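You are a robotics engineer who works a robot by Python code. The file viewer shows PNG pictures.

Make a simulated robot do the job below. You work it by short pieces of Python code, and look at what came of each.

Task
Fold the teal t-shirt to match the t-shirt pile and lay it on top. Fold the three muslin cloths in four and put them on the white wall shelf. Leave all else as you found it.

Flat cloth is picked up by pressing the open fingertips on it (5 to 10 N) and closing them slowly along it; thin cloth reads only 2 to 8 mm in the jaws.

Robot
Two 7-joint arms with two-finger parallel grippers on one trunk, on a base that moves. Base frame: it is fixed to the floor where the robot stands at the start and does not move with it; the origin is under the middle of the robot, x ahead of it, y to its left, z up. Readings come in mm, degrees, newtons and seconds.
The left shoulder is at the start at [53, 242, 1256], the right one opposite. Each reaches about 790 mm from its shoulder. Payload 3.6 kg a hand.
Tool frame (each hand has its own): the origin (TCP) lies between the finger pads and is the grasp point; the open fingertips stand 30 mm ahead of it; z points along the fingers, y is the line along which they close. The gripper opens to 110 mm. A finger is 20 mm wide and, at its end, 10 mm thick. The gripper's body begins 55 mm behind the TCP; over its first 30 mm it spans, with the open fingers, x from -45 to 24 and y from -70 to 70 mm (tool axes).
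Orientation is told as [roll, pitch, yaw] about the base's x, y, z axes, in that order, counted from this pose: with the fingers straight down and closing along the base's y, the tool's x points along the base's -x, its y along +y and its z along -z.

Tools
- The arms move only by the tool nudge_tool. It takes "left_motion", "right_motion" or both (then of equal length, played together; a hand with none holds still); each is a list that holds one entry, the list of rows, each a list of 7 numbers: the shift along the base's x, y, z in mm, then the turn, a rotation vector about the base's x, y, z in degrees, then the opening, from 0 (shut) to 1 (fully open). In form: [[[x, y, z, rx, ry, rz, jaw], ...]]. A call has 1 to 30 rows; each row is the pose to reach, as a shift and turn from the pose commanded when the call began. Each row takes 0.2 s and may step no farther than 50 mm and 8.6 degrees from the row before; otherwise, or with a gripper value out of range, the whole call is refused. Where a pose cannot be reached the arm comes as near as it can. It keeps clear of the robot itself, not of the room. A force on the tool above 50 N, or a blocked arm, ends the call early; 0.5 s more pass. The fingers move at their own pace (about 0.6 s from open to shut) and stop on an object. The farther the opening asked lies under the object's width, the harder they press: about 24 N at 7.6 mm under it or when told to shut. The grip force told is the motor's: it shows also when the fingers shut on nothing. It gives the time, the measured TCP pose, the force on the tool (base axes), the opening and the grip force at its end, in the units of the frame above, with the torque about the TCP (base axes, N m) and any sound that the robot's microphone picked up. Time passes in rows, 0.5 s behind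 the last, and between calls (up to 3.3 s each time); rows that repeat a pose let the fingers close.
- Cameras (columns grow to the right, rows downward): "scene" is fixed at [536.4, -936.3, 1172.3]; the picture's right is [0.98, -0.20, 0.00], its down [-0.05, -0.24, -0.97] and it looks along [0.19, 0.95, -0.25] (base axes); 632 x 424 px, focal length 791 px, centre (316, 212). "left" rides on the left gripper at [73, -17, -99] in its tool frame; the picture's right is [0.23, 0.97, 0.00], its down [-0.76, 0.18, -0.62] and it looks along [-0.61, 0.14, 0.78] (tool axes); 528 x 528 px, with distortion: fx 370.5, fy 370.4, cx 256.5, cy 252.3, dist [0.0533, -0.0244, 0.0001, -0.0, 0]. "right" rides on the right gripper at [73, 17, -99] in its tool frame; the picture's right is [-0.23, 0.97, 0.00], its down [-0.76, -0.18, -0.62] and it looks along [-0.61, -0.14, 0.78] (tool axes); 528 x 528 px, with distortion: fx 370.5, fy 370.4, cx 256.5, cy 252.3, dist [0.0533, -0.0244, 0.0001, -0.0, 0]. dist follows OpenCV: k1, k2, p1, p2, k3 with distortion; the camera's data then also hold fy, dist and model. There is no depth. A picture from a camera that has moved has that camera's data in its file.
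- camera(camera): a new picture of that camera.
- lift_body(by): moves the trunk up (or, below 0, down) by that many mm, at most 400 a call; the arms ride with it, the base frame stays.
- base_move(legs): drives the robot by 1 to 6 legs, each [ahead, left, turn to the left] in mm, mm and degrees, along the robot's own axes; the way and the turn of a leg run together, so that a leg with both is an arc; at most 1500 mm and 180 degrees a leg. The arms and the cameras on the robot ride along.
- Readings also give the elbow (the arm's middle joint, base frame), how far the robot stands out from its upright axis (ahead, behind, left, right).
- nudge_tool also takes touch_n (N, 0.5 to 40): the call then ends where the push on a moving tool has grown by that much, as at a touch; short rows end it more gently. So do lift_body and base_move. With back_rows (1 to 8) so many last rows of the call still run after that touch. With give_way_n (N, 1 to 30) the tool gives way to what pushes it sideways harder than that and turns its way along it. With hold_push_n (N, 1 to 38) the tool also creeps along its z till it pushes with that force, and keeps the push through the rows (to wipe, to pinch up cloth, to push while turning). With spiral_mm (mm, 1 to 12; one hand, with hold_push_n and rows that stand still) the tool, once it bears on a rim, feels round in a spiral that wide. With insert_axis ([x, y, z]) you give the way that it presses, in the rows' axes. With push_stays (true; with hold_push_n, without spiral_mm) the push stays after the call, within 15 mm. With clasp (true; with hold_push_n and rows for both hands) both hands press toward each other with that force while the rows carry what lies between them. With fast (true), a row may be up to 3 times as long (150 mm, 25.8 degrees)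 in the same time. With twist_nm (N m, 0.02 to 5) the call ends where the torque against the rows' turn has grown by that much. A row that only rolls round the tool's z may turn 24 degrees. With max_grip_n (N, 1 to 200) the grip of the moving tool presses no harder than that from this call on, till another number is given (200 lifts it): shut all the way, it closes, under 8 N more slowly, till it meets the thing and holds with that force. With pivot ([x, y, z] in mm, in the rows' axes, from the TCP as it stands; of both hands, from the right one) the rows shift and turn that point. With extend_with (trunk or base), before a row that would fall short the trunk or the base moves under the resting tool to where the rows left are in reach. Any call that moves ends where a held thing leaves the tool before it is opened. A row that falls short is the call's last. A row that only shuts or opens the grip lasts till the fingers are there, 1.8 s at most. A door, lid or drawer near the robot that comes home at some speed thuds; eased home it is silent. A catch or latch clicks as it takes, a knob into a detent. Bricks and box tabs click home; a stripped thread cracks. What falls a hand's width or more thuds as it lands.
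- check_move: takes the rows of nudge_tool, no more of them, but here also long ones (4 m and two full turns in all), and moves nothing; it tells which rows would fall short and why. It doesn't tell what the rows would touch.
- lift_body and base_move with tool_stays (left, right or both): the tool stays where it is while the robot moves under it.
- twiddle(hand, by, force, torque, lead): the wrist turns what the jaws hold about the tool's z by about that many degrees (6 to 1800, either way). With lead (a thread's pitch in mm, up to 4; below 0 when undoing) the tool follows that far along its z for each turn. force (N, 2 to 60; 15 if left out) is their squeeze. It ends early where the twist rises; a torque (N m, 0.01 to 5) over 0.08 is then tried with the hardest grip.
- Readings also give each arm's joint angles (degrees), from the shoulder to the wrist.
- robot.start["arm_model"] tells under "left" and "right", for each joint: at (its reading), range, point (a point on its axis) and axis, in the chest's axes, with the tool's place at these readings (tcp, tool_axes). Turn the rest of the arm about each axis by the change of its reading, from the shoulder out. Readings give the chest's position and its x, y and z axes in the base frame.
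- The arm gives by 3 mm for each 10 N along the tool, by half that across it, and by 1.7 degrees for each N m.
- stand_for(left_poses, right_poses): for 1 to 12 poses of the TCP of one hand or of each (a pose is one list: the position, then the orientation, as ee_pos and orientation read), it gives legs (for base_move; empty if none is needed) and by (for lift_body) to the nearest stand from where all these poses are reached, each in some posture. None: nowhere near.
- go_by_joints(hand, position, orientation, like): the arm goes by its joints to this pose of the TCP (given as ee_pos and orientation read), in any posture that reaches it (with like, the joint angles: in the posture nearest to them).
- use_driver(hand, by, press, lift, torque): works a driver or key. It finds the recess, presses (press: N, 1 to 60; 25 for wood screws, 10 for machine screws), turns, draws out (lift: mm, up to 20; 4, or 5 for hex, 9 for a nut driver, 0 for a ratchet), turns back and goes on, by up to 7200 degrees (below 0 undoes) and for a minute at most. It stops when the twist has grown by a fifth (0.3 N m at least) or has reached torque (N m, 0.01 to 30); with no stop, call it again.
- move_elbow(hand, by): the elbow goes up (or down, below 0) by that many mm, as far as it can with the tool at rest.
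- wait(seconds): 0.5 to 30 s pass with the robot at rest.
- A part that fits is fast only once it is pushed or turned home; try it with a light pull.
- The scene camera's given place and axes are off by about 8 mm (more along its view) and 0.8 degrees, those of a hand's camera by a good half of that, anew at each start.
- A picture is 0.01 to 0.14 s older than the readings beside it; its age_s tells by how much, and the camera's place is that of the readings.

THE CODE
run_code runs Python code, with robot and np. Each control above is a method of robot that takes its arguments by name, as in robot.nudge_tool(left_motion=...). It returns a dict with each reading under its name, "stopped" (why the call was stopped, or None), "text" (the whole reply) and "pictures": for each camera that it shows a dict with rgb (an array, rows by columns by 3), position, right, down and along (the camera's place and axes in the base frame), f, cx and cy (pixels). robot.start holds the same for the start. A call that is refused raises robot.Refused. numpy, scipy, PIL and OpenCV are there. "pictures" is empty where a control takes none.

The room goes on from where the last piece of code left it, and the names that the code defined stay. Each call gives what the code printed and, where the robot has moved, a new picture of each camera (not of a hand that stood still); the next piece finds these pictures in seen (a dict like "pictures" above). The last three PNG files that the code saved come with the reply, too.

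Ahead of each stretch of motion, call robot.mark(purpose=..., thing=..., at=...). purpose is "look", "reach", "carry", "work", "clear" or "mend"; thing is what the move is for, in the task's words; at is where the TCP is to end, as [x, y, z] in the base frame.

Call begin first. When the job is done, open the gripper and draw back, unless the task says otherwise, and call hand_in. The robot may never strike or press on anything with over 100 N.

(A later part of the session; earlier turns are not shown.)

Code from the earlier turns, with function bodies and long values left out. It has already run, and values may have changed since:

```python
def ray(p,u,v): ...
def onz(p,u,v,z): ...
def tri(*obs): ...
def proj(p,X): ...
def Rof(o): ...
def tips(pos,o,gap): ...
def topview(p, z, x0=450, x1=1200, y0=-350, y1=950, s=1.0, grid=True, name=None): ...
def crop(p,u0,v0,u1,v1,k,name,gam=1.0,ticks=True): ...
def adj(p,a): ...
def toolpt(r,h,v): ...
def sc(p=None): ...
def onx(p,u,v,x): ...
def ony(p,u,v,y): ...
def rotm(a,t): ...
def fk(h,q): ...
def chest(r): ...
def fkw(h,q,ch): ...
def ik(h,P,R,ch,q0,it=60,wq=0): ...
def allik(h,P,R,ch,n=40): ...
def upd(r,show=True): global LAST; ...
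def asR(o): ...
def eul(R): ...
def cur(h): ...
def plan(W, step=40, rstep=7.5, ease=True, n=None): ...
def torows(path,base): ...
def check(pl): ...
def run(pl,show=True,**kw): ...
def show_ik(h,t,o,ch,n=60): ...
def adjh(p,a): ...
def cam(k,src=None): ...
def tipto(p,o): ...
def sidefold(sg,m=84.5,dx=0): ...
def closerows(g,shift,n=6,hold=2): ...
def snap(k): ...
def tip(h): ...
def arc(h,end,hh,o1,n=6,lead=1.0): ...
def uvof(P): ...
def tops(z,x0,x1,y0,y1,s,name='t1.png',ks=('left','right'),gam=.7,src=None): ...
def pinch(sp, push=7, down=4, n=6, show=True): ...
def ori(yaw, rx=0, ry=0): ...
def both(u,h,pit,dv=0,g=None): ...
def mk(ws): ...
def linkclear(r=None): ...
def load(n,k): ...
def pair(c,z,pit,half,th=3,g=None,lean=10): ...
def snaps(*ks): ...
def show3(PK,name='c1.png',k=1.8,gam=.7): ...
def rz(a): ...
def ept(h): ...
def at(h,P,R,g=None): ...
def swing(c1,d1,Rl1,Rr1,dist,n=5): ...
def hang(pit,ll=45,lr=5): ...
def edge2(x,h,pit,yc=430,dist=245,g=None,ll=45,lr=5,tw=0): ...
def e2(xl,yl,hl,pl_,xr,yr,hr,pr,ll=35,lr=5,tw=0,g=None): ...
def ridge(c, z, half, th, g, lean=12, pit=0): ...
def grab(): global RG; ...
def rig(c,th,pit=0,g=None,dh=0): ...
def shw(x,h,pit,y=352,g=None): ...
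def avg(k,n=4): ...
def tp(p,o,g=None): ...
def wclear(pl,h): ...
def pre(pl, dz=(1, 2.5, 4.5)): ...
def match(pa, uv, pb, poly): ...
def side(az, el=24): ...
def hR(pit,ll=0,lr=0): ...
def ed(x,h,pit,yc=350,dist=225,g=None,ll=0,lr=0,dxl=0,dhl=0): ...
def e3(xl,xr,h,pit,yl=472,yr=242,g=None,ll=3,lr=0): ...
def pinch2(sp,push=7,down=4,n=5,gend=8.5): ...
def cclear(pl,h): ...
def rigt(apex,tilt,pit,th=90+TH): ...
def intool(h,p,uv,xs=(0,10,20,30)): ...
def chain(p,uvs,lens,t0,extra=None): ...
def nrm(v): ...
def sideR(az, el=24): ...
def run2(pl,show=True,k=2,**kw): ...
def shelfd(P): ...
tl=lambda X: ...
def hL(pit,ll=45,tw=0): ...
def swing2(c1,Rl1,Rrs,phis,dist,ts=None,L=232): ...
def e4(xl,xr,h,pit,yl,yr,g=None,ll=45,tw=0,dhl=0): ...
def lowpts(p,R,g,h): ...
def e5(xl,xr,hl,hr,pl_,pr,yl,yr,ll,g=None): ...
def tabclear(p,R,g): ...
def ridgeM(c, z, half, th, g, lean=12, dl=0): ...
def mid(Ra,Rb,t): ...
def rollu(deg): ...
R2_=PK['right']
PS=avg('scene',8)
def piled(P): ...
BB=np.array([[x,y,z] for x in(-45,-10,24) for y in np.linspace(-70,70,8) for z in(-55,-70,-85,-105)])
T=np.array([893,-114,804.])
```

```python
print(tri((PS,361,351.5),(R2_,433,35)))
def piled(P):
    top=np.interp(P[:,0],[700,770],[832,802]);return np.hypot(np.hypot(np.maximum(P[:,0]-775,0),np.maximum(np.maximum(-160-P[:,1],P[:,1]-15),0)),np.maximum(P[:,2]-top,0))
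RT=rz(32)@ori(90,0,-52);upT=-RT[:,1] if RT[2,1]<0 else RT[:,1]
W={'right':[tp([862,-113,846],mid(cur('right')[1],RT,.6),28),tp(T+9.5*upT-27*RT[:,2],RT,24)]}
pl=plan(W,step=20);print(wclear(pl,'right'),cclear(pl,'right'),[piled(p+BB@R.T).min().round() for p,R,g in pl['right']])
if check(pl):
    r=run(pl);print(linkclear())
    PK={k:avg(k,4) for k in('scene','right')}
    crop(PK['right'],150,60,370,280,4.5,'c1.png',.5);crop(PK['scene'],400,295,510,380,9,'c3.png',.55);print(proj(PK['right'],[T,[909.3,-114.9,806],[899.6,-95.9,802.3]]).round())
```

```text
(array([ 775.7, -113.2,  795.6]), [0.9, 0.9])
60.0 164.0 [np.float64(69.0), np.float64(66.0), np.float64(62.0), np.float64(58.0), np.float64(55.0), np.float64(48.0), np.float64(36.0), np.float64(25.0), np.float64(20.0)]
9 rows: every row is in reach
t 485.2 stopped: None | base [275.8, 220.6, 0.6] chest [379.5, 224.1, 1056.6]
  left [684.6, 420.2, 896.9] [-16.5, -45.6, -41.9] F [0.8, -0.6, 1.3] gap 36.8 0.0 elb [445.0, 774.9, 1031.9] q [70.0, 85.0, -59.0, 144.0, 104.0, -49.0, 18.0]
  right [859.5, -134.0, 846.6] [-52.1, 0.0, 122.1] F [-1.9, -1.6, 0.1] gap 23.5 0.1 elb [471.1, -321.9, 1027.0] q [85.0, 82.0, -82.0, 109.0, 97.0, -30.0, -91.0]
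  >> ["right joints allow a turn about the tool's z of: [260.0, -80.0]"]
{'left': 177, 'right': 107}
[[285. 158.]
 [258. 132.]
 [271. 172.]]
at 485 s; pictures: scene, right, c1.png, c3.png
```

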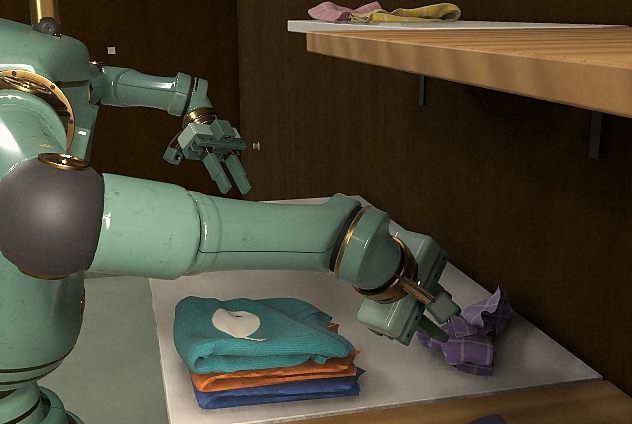

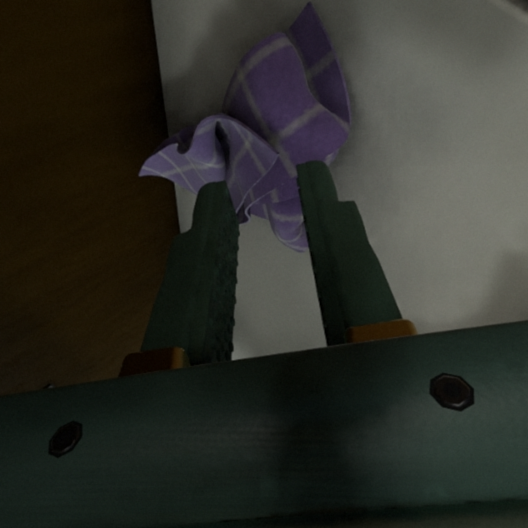

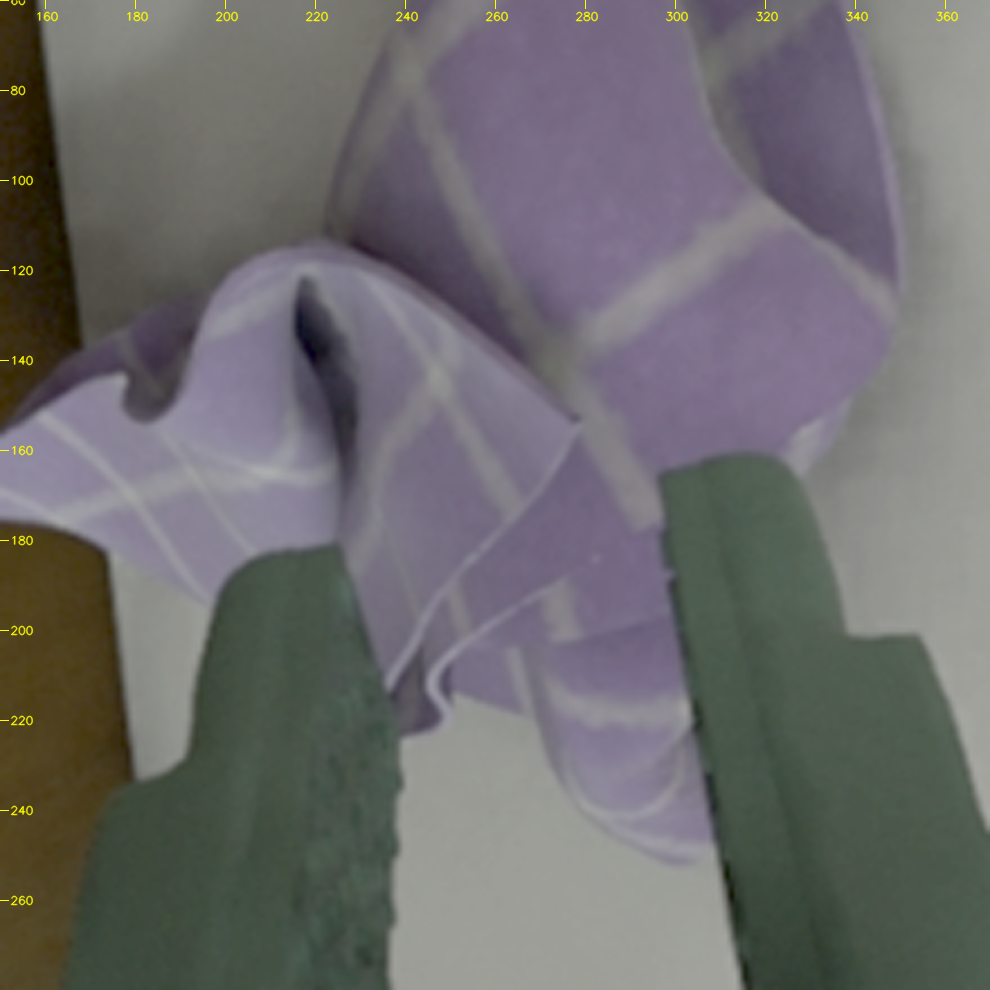

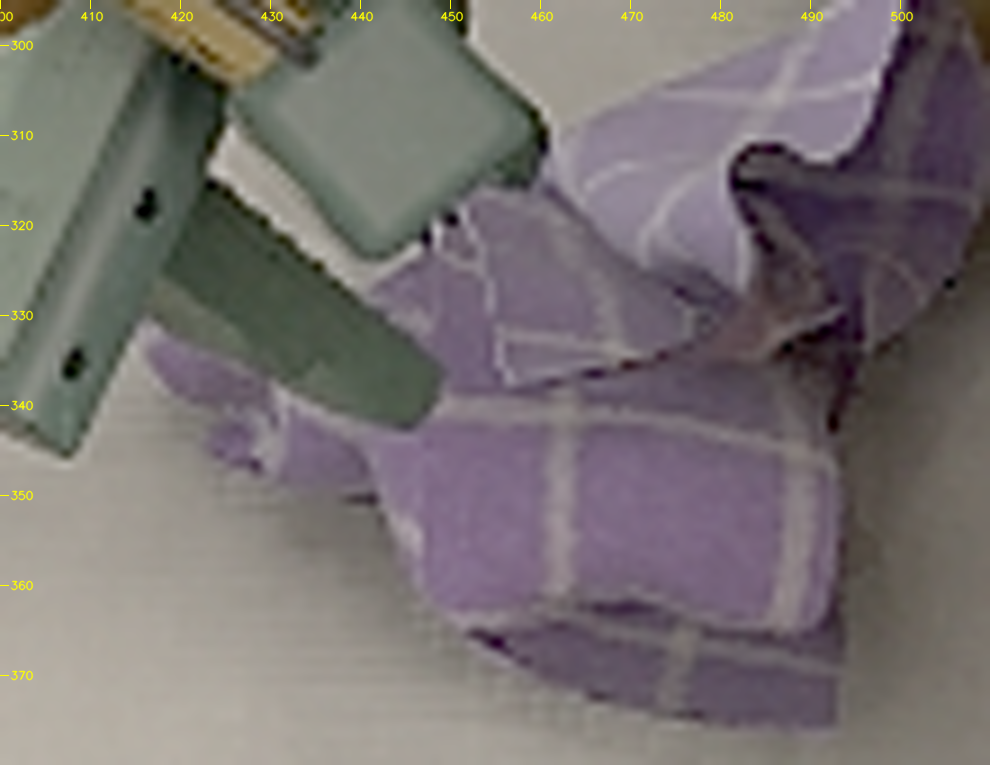

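```python
R3_=PK['right'];Rt=cur('right')[1]
def tf(X): return (Rt.T@(np.array(X)-tip('right'))).round(1)
for nm,a,b,s in(('T',(278.5,153.5),(183,146),(456,337.5)),('b1',(265.5,175),(197.5,175),(455.5,332.3)),('x11',(247,145),(177.5,174.5),(467.5,333.3)),('rollx',(274,140),(182,148),(463,340.5)),('rolledge',(295,177),(211.5,152.5),(448.5,340))):
    X,e=tri((R3_,*a),(R2_,*b));Y,e2=tri((R3_,*a),(R2_,*b),(PS,*s));print(nm,X,e,tf(X),'|',Y,e2,tf(Y))
print(intool('right',R3_,(278.5,153.5),xs=(-10,-5,0,5,10)))
print('finger corners',intool('right',R3_,(296.5,165),xs=(10,)),intool('right',R3_,(225,181),xs=(10,)), 'y_t',Rt[:,1].round(2))
```

```text
T [ 896.3 -113.6  804.4] [0.4, 0.4] [ 2.3  7.5 29.1] | [ 894.3 -114.   804.1] [2.1, 1.2, 3.2] [ 1.6  8.9 27.8]
b1 [899.5 -96.3 805.5] [0.3, 0.3] [-10.7  -0.7  37.8] | [899.7 -95.7 803.4] [1.9, 1.1, 2.9] [-11.1   0.7  39.5]
x11 [916.2 -99.1 803.4] [0.7, 0.7] [ 0.6 -6.8 49.1] | [914.7 -99.4 802.3] [2.5, 1.0, 3.5] [ 0.  -5.1 48.6]
rollx [ 904.5 -110.7  798.9] [0.8, 0.8] [ 4.2  6.6 39.2] | [ 903.8 -110.6  797.8] [2.0, 0.5, 2.4] [ 3.7  7.8 39.4]
rolledge [ 888.  -102.7  798.6] [0.7, 0.7] [-11.4  12.8  31.7] | [ 888.3 -101.9  796.5] [1.9, 0.7, 2.3] [-11.9  14.1  33.5]
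[[-10.0, 6.0, 57.0], [-5.0, 6.0, 45.0], [0.0, 7.0, 34.0], [5.0, 7.0, 23.0], [10.0, 8.0, 12.0]]
finger corners [[10.0, 14.0, -0.0]] [[10.0, -12.0, -1.0]] y_t [-0.52 -0.33 -0.79]
at 485 s; pictures: none, as the robot has not moved
```

```python
p0,Rt,_=cur('right')
pl={'right':[(p0+Rt@np.array(d,float),Rt,24) for d in((1,-1.5,8),(2,-2.5,22),(2,-2.5,34),(2,-3,42),(2,-3.5,46))]}
r=run(pl)
PK={k:avg(k,4) for k in('scene','right')}
crop(PK['right'],150,60,370,280,4.5,'c1.png',.5);crop(PK['scene'],400,295,510,380,9,'c3.png',.55);
```

```text
t 486.5 stopped: None | base [275.8, 220.6, 0.6] chest [379.5, 224.0, 1056.8]
  left [684.7, 420.0, 896.8] [-16.5, -45.6, -41.9] F [0.9, -0.7, 1.1] gap 36.8 0.0 elb [445.0, 774.9, 1031.9] q [70.0, 85.0, -59.0, 144.0, 104.0, -49.0, 18.0]
  right [893.0, -116.1, 821.1] [-52.1, -0.2, 122.0] F [-2.0, -1.9, 0.3] gap 23.5 0.1 elb [510.1, -309.0, 1012.9] q [86.0, 74.0, -86.0, 102.0, 93.0, -28.0, -89.0]
  >> ["right joints allow a turn about the tool's z of: [260.0, -80.0]"]
at 487 s; pictures: scene, right, c1.png, c3.png
```

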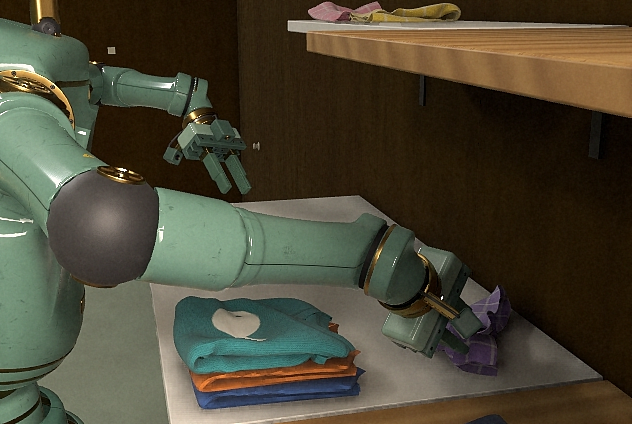

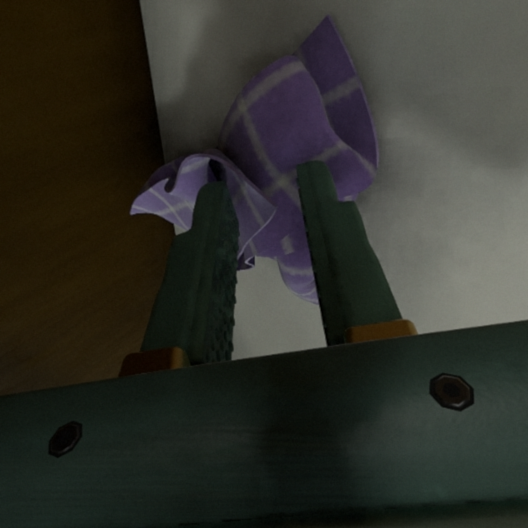

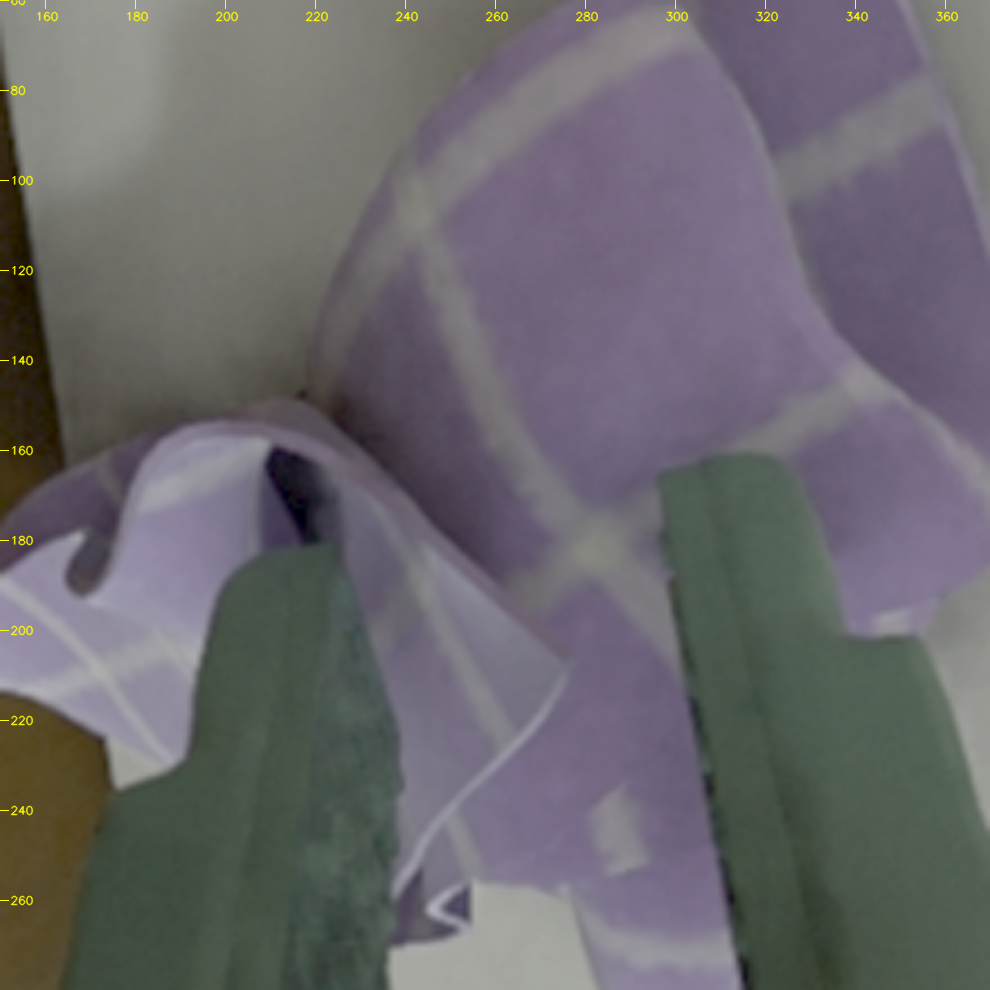

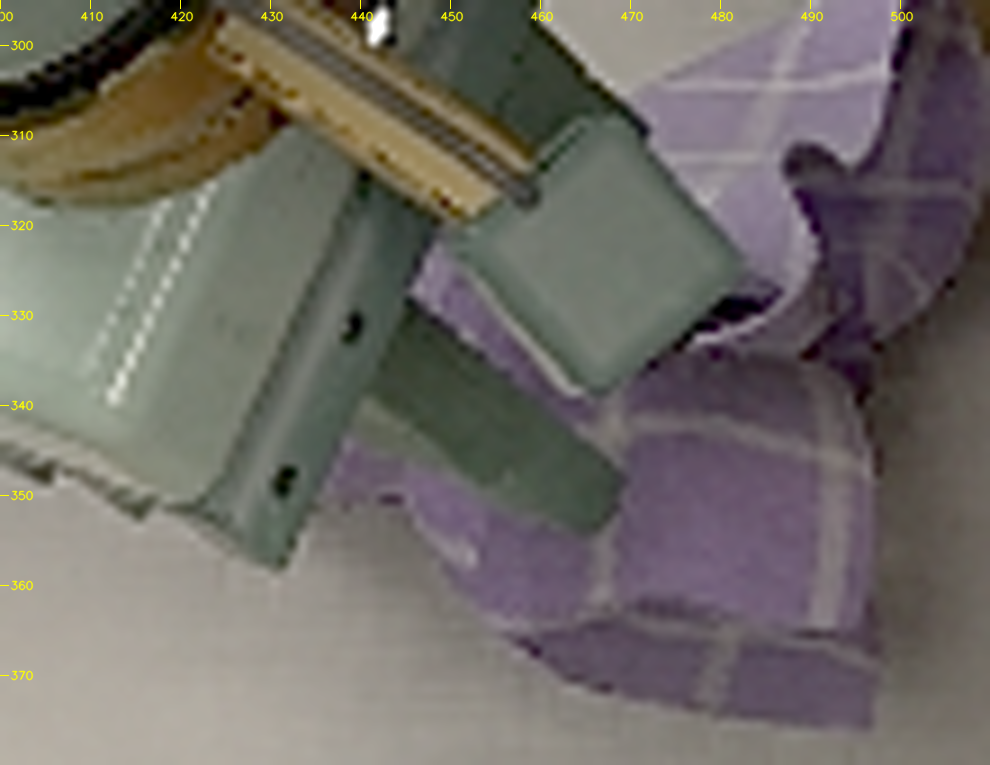

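```python
R4_=PK['right'];S4=PK['scene']
print('T',intool('right',R4_,(276,208),xs=(-6,-3,0,3,6)))
print('rollx',intool('right',R4_,(282,182),xs=(-6,-3,0,3,6)),tri((R4_,282,182),(S4,467.5,342)),tf(tri((R4_,282,182),(S4,467.5,342))[0]))
print('flat corner',tri((R4_,329,15),(S4,497,376)),tri((R3_,310,2),(PS,493,376.5)))
print('x11',intool('right',R4_,(243.5,190),xs=(-6,-3,0,3,6)))
```

```text
T [[-6.0, 4.0, 1.0], [-3.0, 4.0, -4.0], [0.0, 4.0, -9.0], [3.0, 5.0, -14.0], [6.0, 5.0, -19.0]]
rollx [[-6.0, 7.0, 20.0], [-3.0, 7.0, 14.0], [0.0, 7.0, 8.0], [3.0, 8.0, 3.0], [6.0, 8.0, -3.0]] (array([920.5, -86.5, 782. ]), [1.5, 1.5]) [-10.4   6.9  24.8]
flat corner (array([ 934.5, -144. ,  763.2]), [2.2, 2.2]) (array([ 930. , -143.6,  763.6]), [2.8, 2.8])
x11 [[-6.0, -10.0, 19.0], [-3.0, -9.0, 14.0], [0.0, -8.0, 8.0], [3.0, -7.0, 2.0], [6.0, -6.0, -3.0]]
at 487 s; pictures: none, as the robot has not moved
```

```python
p0,Rt,_=cur('right')
robot.mark(purpose='reach',thing='purple muslin cloth',at=(p0+Rt@[0,-1,6]).round().tolist())
pl={'right':[(p0+Rt@np.array(d,float),Rt,g) for d,g in(((0,-1,3),17),((0,-1,6),0),((0,-1,6),0))]}
r=run(pl,max_grip_n=20)
PK={k:avg(k,3) for k in('scene','right')}
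crop(PK['right'],150,60,370,280,4.5,'c1.png',.5);
```

```text
t 487.7 stopped: None | base [275.8, 220.6, 0.6] chest [379.5, 224.1, 1056.8]
  left [684.7, 420.1, 896.8] [-16.5, -45.6, -41.9] F [0.9, -0.7, 1.2] gap 36.8 0.1 elb [445.0, 774.9, 1031.9] q [70.0, 85.0, -59.0, 144.0, 104.0, -49.0, 18.0]
  right [897.4, -112.8, 818.1] [-52.1, -0.2, 122.0] F [-2.4, -1.8, 0.3] gap 3.5 24.0 elb [515.1, -306.0, 1011.0] q [86.0, 73.0, -86.0, 101.0, 92.0, -28.0, -88.0]
  >> ["right joints allow a turn about the tool's z of: [260.0, -80.0]"]
at 488 s; pictures: scene, right, c1.png
```

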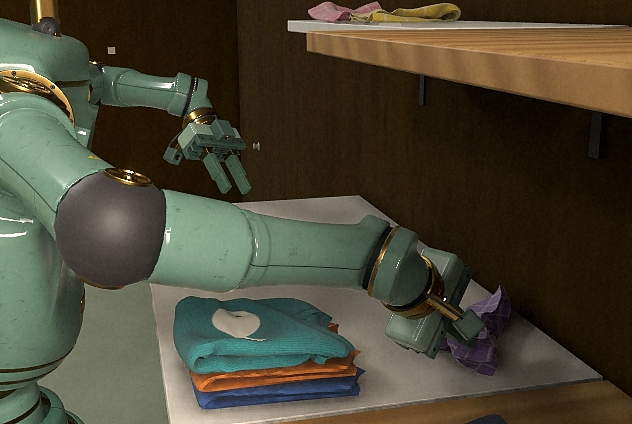

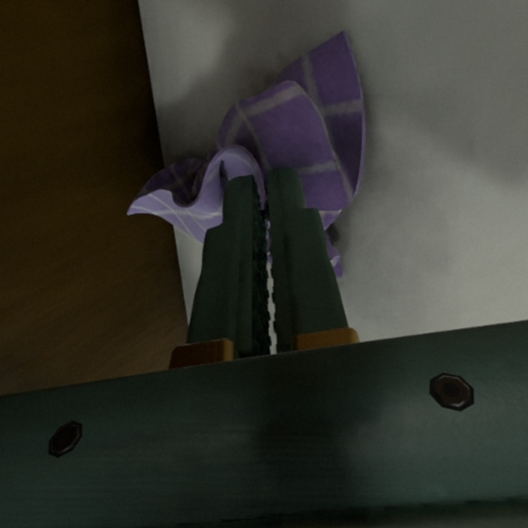

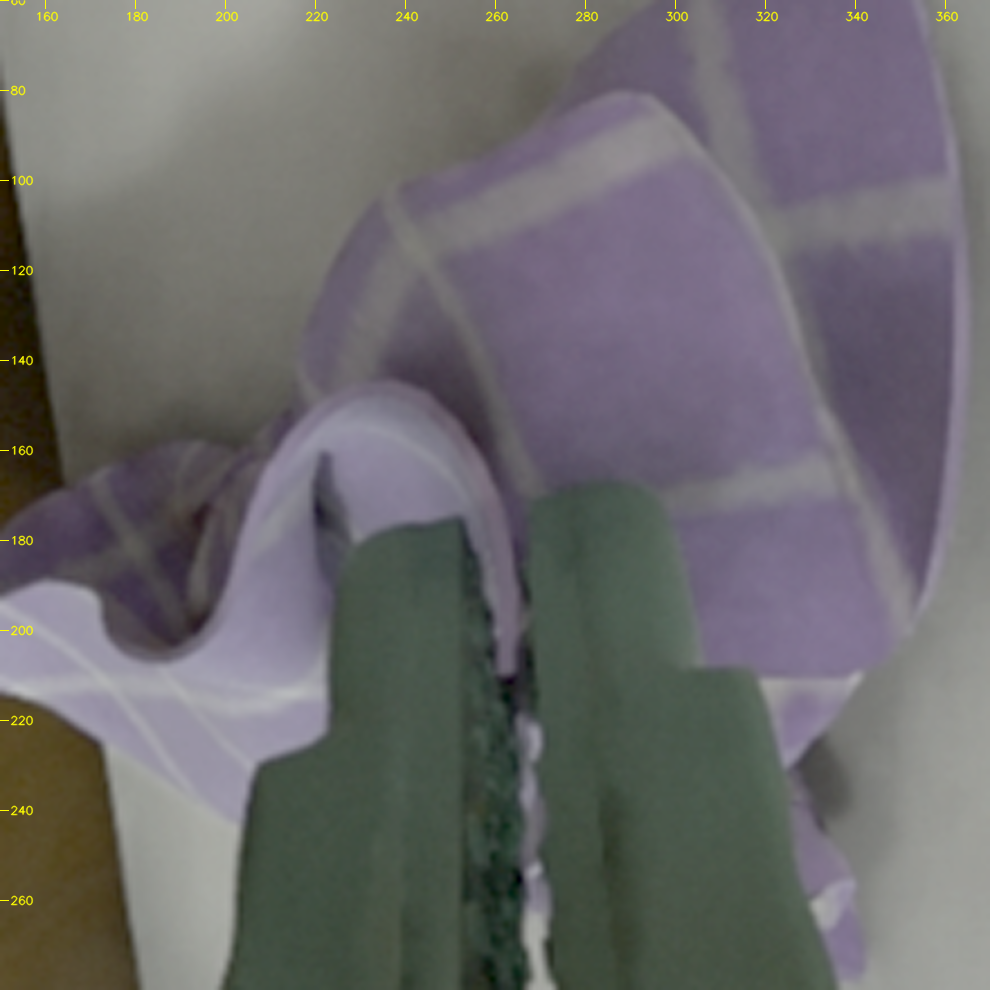

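```python
W={'right':[tp([890,-60,850],rz(22)@ori(90,0,-48),0),tp([850,55,905],rz(10)@ori(90,0,-42),0),tp([785,175,975],ori(90,-5,-33),0),tp([728,215,1060],ori(90,-12,-24),0),tp([718,215,1112],ori(90,-15,-19),0)]}
Ls=side(90,24)
W['left']=[tp(tip('left')+(np.array([715,410,885])-tip('left'))*f,mid(cur('left')[1],Ls,f),36) for f in(.15,.4,.7,.9,1)]
pl=plan(W,step=32);print(wclear(pl,'right'),cclear(pl,'right'),min(piled(p+BB@R.T).min().round() for p,R,g in pl['right']))
if check(pl):
    robot.mark(purpose='carry',thing='purple muslin cloth',at=W['right'][-1][0].round().tolist())
    r=run(pl);print(linkclear())
    PK={k:avg(k,3) for k in('scene','left','right')}
    crop(PK['scene'],190,40,350,300,4,'c3.png',.6);
```

```text
57.0 91.0 18.0
19 rows: right hand would fall short: row 19 (row 19: joint 5 at its end (1 is at the shoulder); short by 8.0 mm and 1.0 degrees; another posture of the arm reaches the last pose; with extend_with the robot looks for a place from which the rows are in reach)
at 488 s; pictures: scene
```

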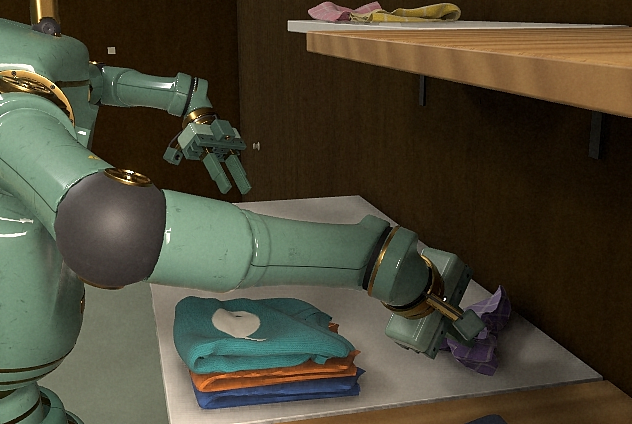

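```python
W['right']=[tp([890,-60,850],rz(22)@ori(90,0,-48),0),tp([850,55,905],rz(10)@ori(90,0,-42),0),tp([785,175,975],ori(90,3,-33),0),tp([728,215,1060],ori(90,4,-25),0),tp([718,215,1112],ori(90,4,-21),0)]
pl=plan(W,step=32);print(wclear(pl,'right'),cclear(pl,'right'))
if check(pl):
    robot.mark(purpose='carry',thing='purple muslin cloth',at=W['right'][-1][0].round().tolist())
    r=run(pl);print(linkclear())
    PK={k:avg(k,3) for k in('scene','left','right')}
    crop(PK['scene'],190,40,350,300,4,'c3.png',.6);
```

```text
57.0 91.0
19 rows: every row is in reach
t 492.0 stopped: None | base [275.8, 220.6, 0.6] chest [379.7, 224.3, 1056.5]
  left [715.1, 437.9, 897.3] [-1.1, -66.2, -88.9] F [0.7, -1.4, 1.4] gap 36.8 0.0 elb [471.2, 765.9, 998.0] q [62.0, 77.0, -55.0, 118.0, 158.0, -63.0, -59.0]
  right [707.9, 213.4, 1140.4] [-21.0, -3.8, 91.6] F [-1.0, -1.6, -0.1] gap 3.2 24.1 elb [631.9, -81.9, 1252.1] q [147.0, 18.0, -81.0, 103.0, 151.0, -118.0, 39.0]
  >> ["left joints allow a turn about the tool's z of: [190.0, -240.0]", "right joints allow a turn about the tool's z of: [150.0, -240.0]"]
{'left': 187, 'right': 61}
at 493 s; pictures: scene, right, left, c3.png
```

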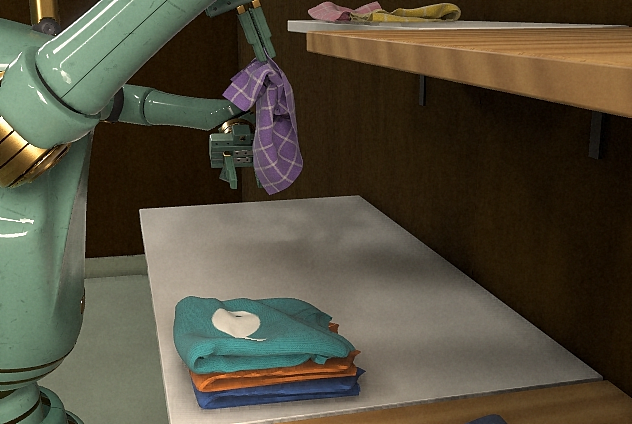

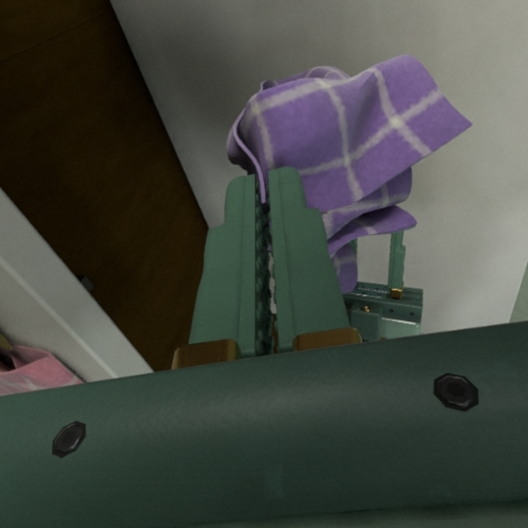

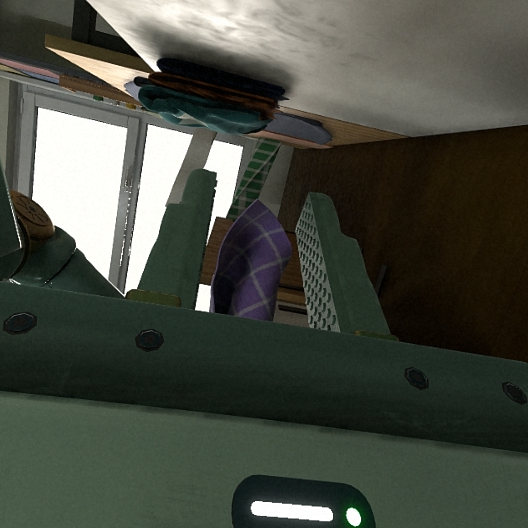

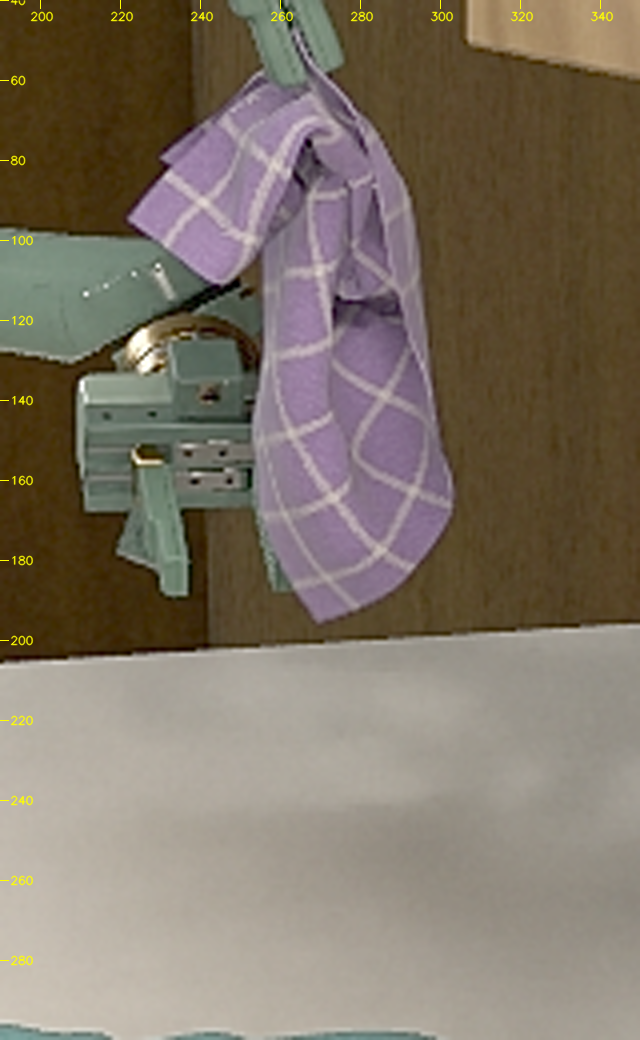

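```python
PK={k:avg(k,5) for k in('scene','left','right')}
crop(PK['right'],215,40,490,300,3.8,'c1.png',.6);crop(PK['scene'],212,40,312,125,10,'c3.png',.55)
R5,S5,L5=PK['right'],PK['scene'],PK['left']
print('F',tri((R5,472,125),(S5,222,94.5)),'G',tri((R5,416,223),(S5,230,80)),'W',tri((L5,259,200),(S5,270,195.5)))
print(tip('right'),cur('right')[1].round(2))
```

```text
F (array([ 654.2,  215.8, 1062.6]), [1.6, 1.6]) G (array([ 669.9,  250.1, 1080. ]), [1.8, 1.8]) W (array([732.5, 272.1, 897.4]), [1.5, 1.5])
[ 718.59501978  215.55562341 1112.45416239] [[ 0.03 -0.93  0.36]
 [-1.   -0.    0.07]
 [-0.07 -0.36 -0.93]]
at 493 s; pictures: c1.png, c3.png
```

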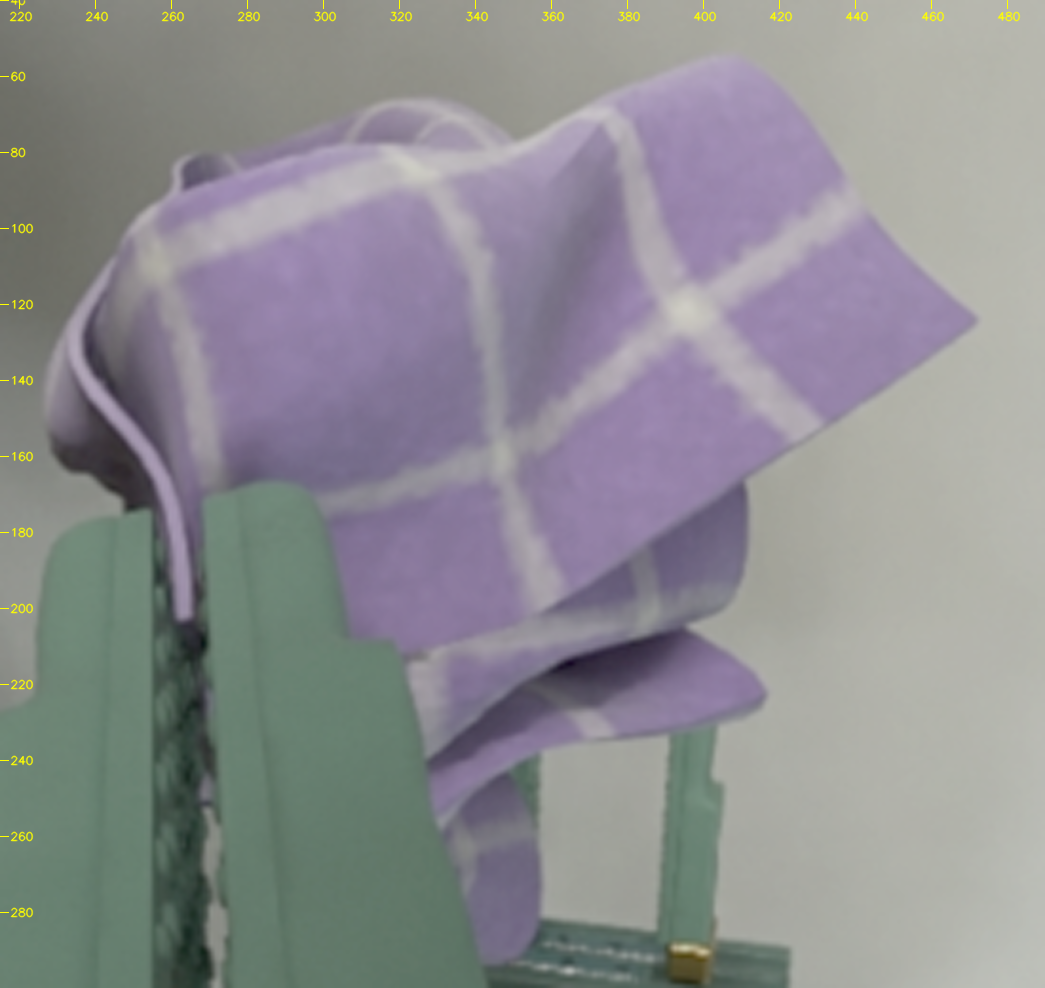

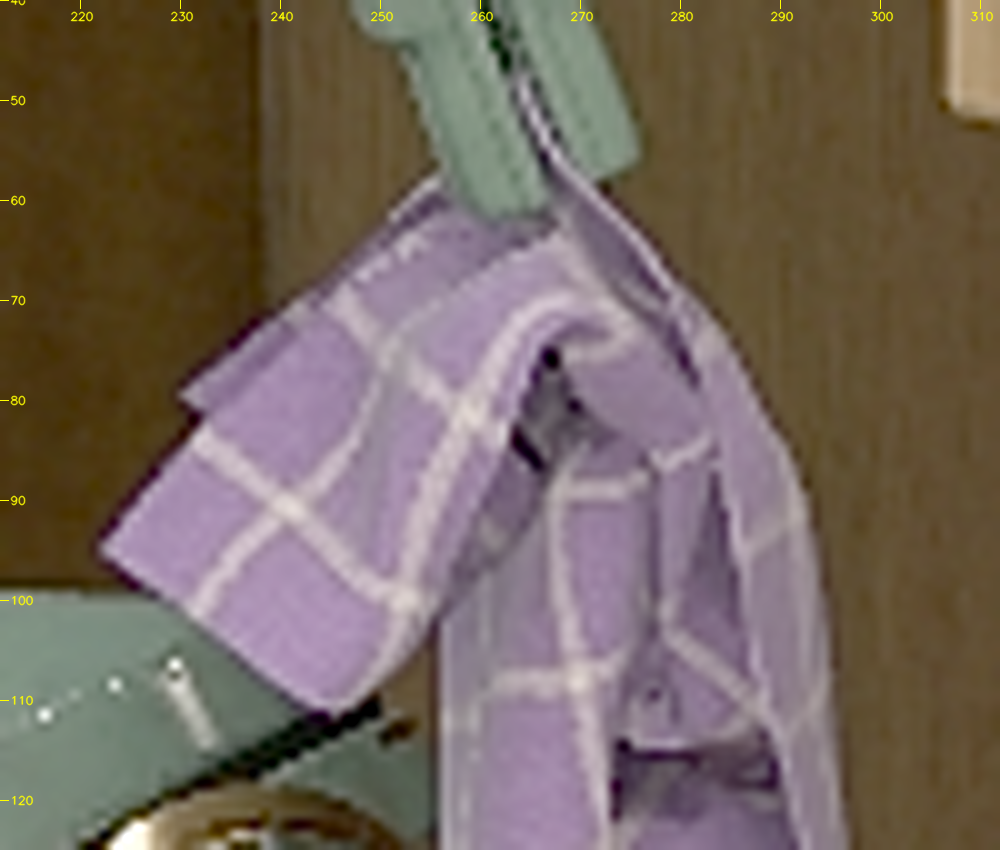

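```python
F,_=tri((R5,472,125),(S5,222,94.5));Fb,e1=tri((R5,428,154),(S5,232,83));Fc,e2=tri((R5,441,93),(S5,231.5,101));Fx,e3_=tri((R5,395,121),(S5,241,90));Fb2,e4_=tri((R5,359,199),(S5,245.5,69.5))
print(F,Fb,Fc,Fx,Fb2,e1,e2,e3_,e4_)
eb=nrm(Fb-F);ec=nrm(Fc-F);nF=nrm(np.cross(eb,ec));print(eb.round(2),ec.round(2),nF.round(2),np.linalg.norm(Fb-F),np.linalg.norm(Fc-F),np.linalg.norm(Fb2-Fb))
Rr0=cur('right')[1];tr0=tip('right')
for Rn in(ori(10,0,-15),ori(20,-5,-18),ori(20,-10,-20),ori(30,-8,-20)):
    Q=Rn@Rr0.T;zt=nrm(Q@(ec*np.cos(np.radians(30))+eb*np.sin(np.radians(30))));n_=Q@nF
    print((Q@(F-tr0)).round(),'G',(Q@(np.array([669.9,250.1,1080])-tr0)).round(),'z_t',zt.round(2),'az',np.degrees(np.arctan2(-zt[1],-zt[0])).round(),'el',np.degrees(np.arcsin(-zt[2])).round(),'n',n_.round(2))
```

```text
[ 654.2  215.8 1062.6] [ 668.6  218.1 1078.4] [ 666.2  206.6 1053.9] [ 680.8  209.6 1068.7] [ 690.   226.3 1096.3] [2.3, 2.3] [2.0, 2.0] [1.8, 1.8] [1.9, 1.9]
[0.67 0.11 0.73] [ 0.69 -0.53 -0.5 ] [ 0.33  0.84 -0.43] 21.50093021243511 17.44505660638558 29.079374133567494
[ -8.  77. -27.] G [26. 62. -9.] z_t [-0.17 -0.89 -0.42] az 79.0 el 25.0 n [ 0.94 -0.02 -0.35]
[-17.  71. -37.] G [ 18.  63. -16.] z_t [-0.02 -0.95 -0.3 ] az 89.0 el 17.0 n [ 0.95  0.07 -0.31]
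[-14.  68. -43.] G [ 20.  61. -21.] z_t [-0.04 -0.97 -0.22] az 87.0 el 13.0 n [ 0.96  0.02 -0.28]
[-27.  63. -44.] G [  9.  63. -23.] z_t [ 0.12 -0.97 -0.19] az 97.0 el 11.0 n [ 0.94  0.18 -0.31]
at 493 s; pictures: none, as the robot has not moved
```

```python
Rn=ori(20,-5,-18);trn=np.array([725,205,1105.]);Q=Rn@Rr0.T
def flapR(eb,ec,ang=30):
    z=nrm(ec*np.cos(np.radians(ang))+eb*np.sin(np.radians(ang)));x=-nrm(eb-(eb@z)*z);return np.stack([x,np.cross(z,x),z],1)
RLn=flapR(Q@eb,Q@ec);Fn=trn+Q@(F-tr0);print(RLn.round(2),Fn.round())
W={'right':[tp((tr0+trn)/2,mid(Rr0,Rn,.6),0),tp(trn,Rn,0)],'left':[tp([712,385,1000],mid(cur('left')[1],RLn,.6),32),tp(Fn-48*RLn[:,2],RLn,28)]}
pl=plan(W,step=32);print(wclear(pl,'right'),cclear(pl,'right'),wclear(pl,'left'),cclear(pl,'left'))
if check(pl):
    robot.mark(purpose='reach',thing='purple muslin cloth',at=tipto(Fn+17*RLn[:,2],RLn).round().tolist())
    r=run(pl);print(linkclear())
    PK={k:avg(k,4) for k in('scene','left','right')}
    crop(PK['scene'],205,40,305,125,9,'c3.png',.55);crop(PK['left'],150,80,380,300,4,'c1.png',.6);crop(PK['right'],250,40,528,300,3.5,'c2.png',.6)
    for k in PK: print(k,proj(PK[k],[Fn]).round())
```

```text
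[[-0.31  0.95 -0.02]
 [ 0.29  0.07 -0.95]
 [-0.9  -0.31 -0.3 ]] [ 708.  276. 1068.]
143.0 124.0 66.0 117.0
11 rows: every row is in reach
t 495.6 stopped: None | base [275.8, 220.6, 0.6] chest [379.6, 224.2, 1056.9]
  left [709.3, 349.7, 1091.5] [-45.8, -64.7, -43.1] F [1.0, -1.5, 1.7] gap 27.8 0.1 elb [550.9, 738.0, 1028.2] q [92.0, 64.0, -52.0, 123.0, 156.0, -62.0, -4.0]
  right [715.8, 207.6, 1133.8] [-11.0, -14.8, 20.8] F [-0.6, -1.3, 0.0] gap 3.0 23.8 elb [609.1, -58.9, 1280.9] q [155.0, 13.0, -93.0, 97.0, 159.0, -118.0, 103.0]
  >> ["left joints allow a turn about the tool's z of: [250.0, -180.0]", "right joints allow a turn about the tool's z of: [80.0, -300.0]"]
{'left': 31, 'right': 49}
scene [[252.  86.]]
left [[257. 154.]]
right [[469. 123.]]
at 496 s; pictures: scene, right, left, c3.png, c1.png, c2.png
```

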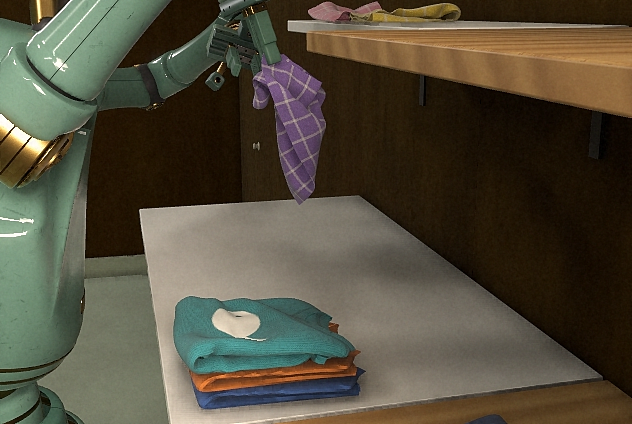

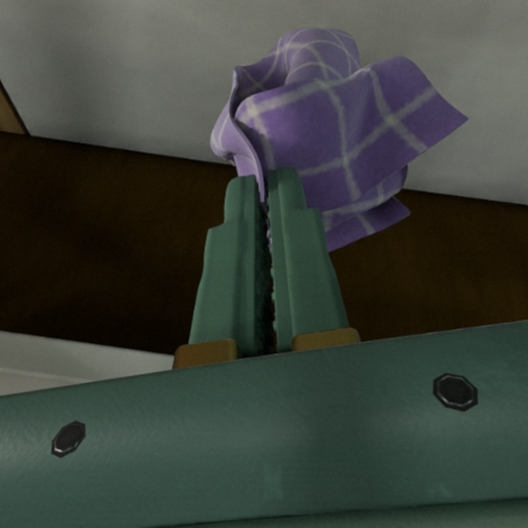

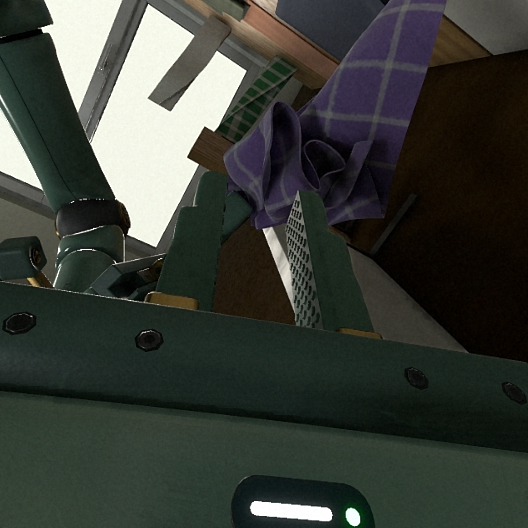

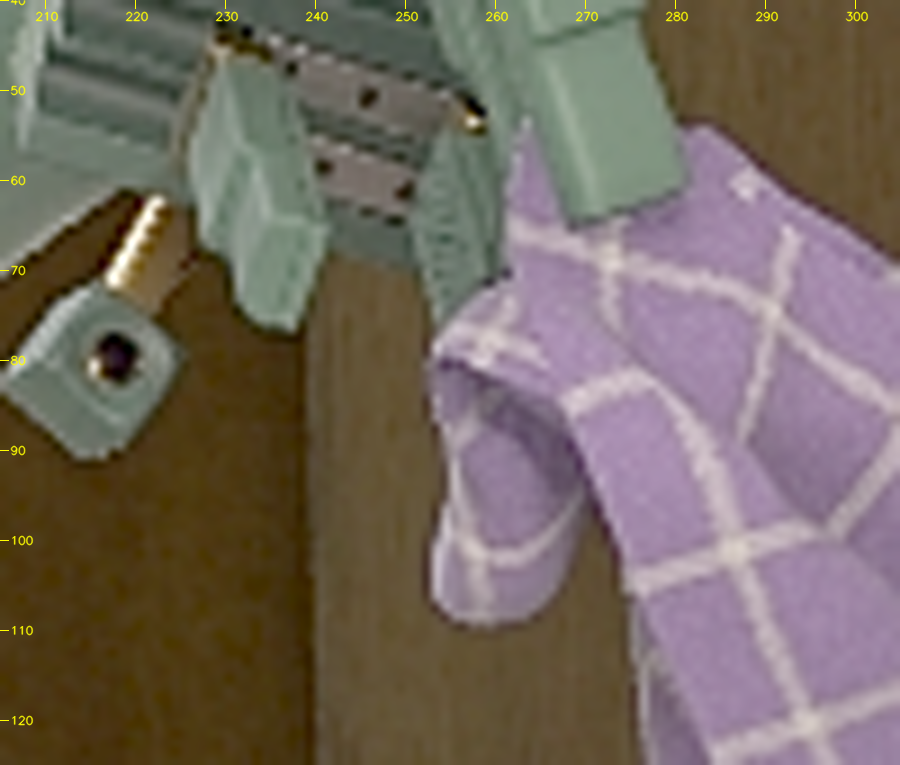

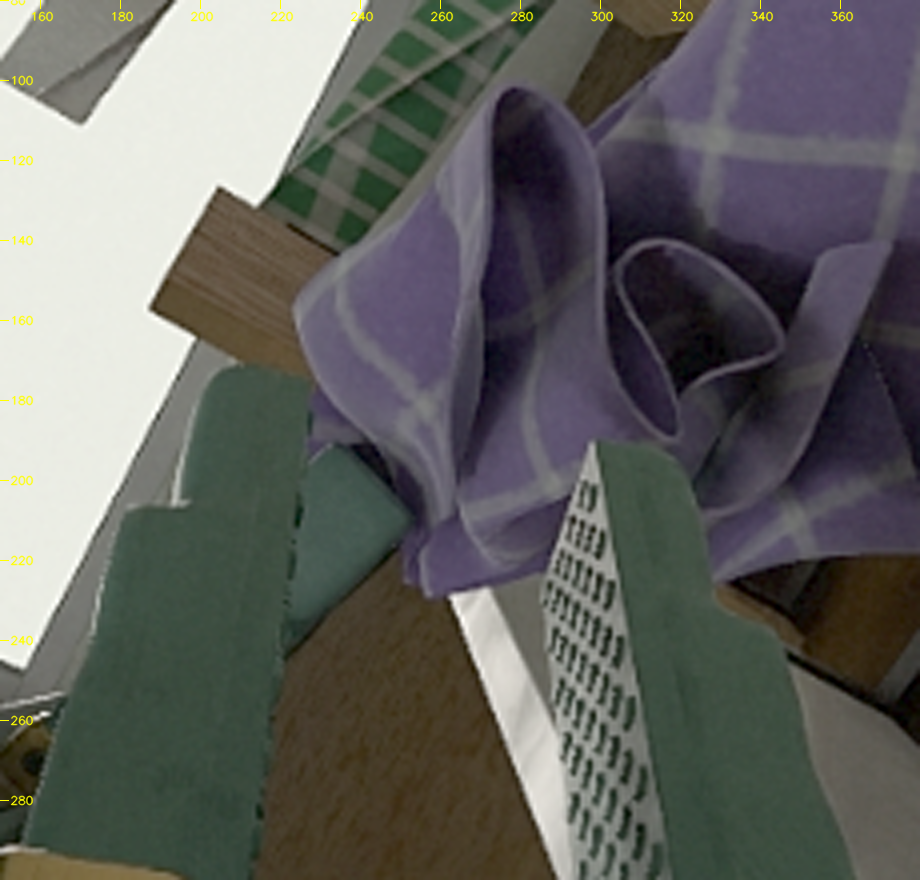

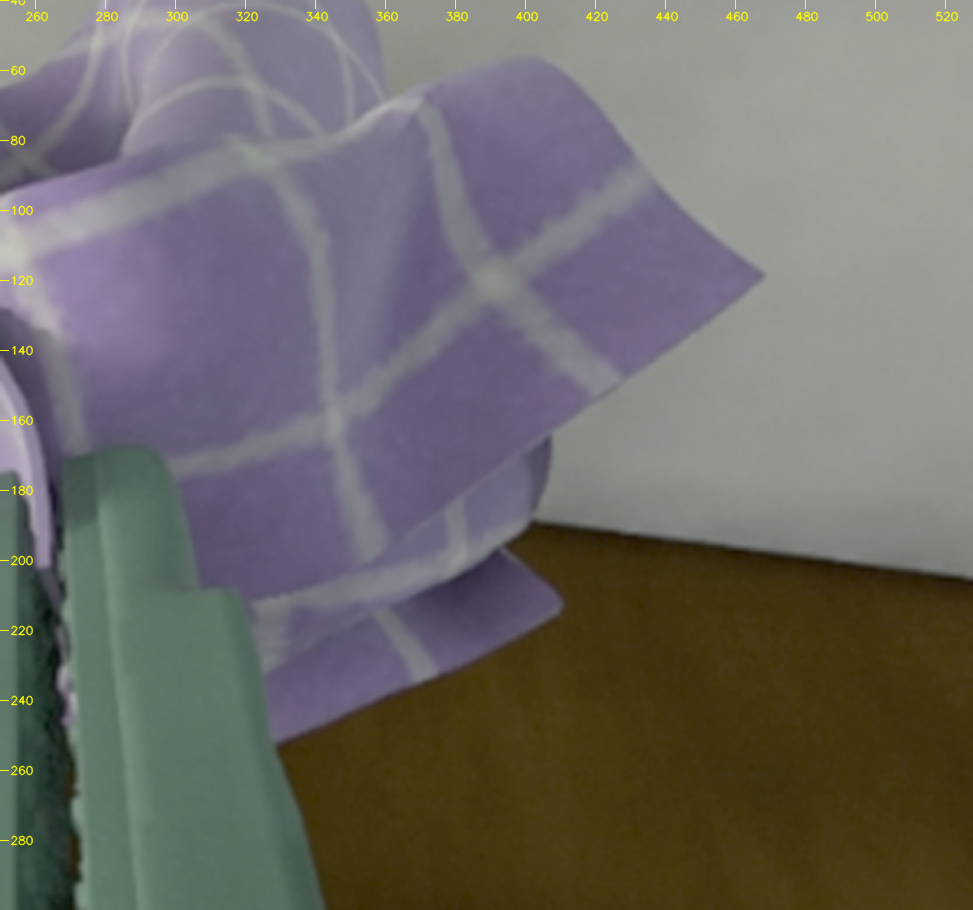

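```python
R6,L6=PK['right'],PK['left'];Rt=cur('left')[1]
def tfl(X): return (Rt.T@(np.array(X)-tip('left'))).round(1)
poly=[(272,110),(271,135),(267,155),(264,165),(262,185),(261,200),(257,210)]
for nm,uv in(('F',(468.5,118.5)),('Fb',(424,151)),('Fc',(435,88))):
    X,e=match(R6,uv,L6,poly);print(nm,X,e,tfl(X),proj(L6,[X]).round())
print(tri((R6,391,119),(L6,256,183)),tri((R6,391,119),(L6,266,146)))
print('fingers',intool('left',L6,(227,175),xs=(10,)),intool('left',L6,(299,191),xs=(10,)))
crop(L6,220,90,330,230,7,'c1.png',.6);
```

```text
F [ 710.  278. 1061.] 0.2 [ 6.4  5.3 47.5] [[268. 144.]]
Fb [ 718.  263. 1075.] 0.3 [-13.1   7.6  57.4] [[264. 171.]]
Fc [ 707.  265. 1049.] 0.4 [14.4  5.2 63.5] [[271. 117.]]
(array([ 713.7,  247.8, 1079.2]), [8.9, 8.9]) (array([ 714.8,  249.4, 1063. ]), [0.4, 0.4])
fingers [[10.0, -13.0, -0.0]] [[10.0, 16.0, -2.0]]
at 496 s; pictures: c1.png
```

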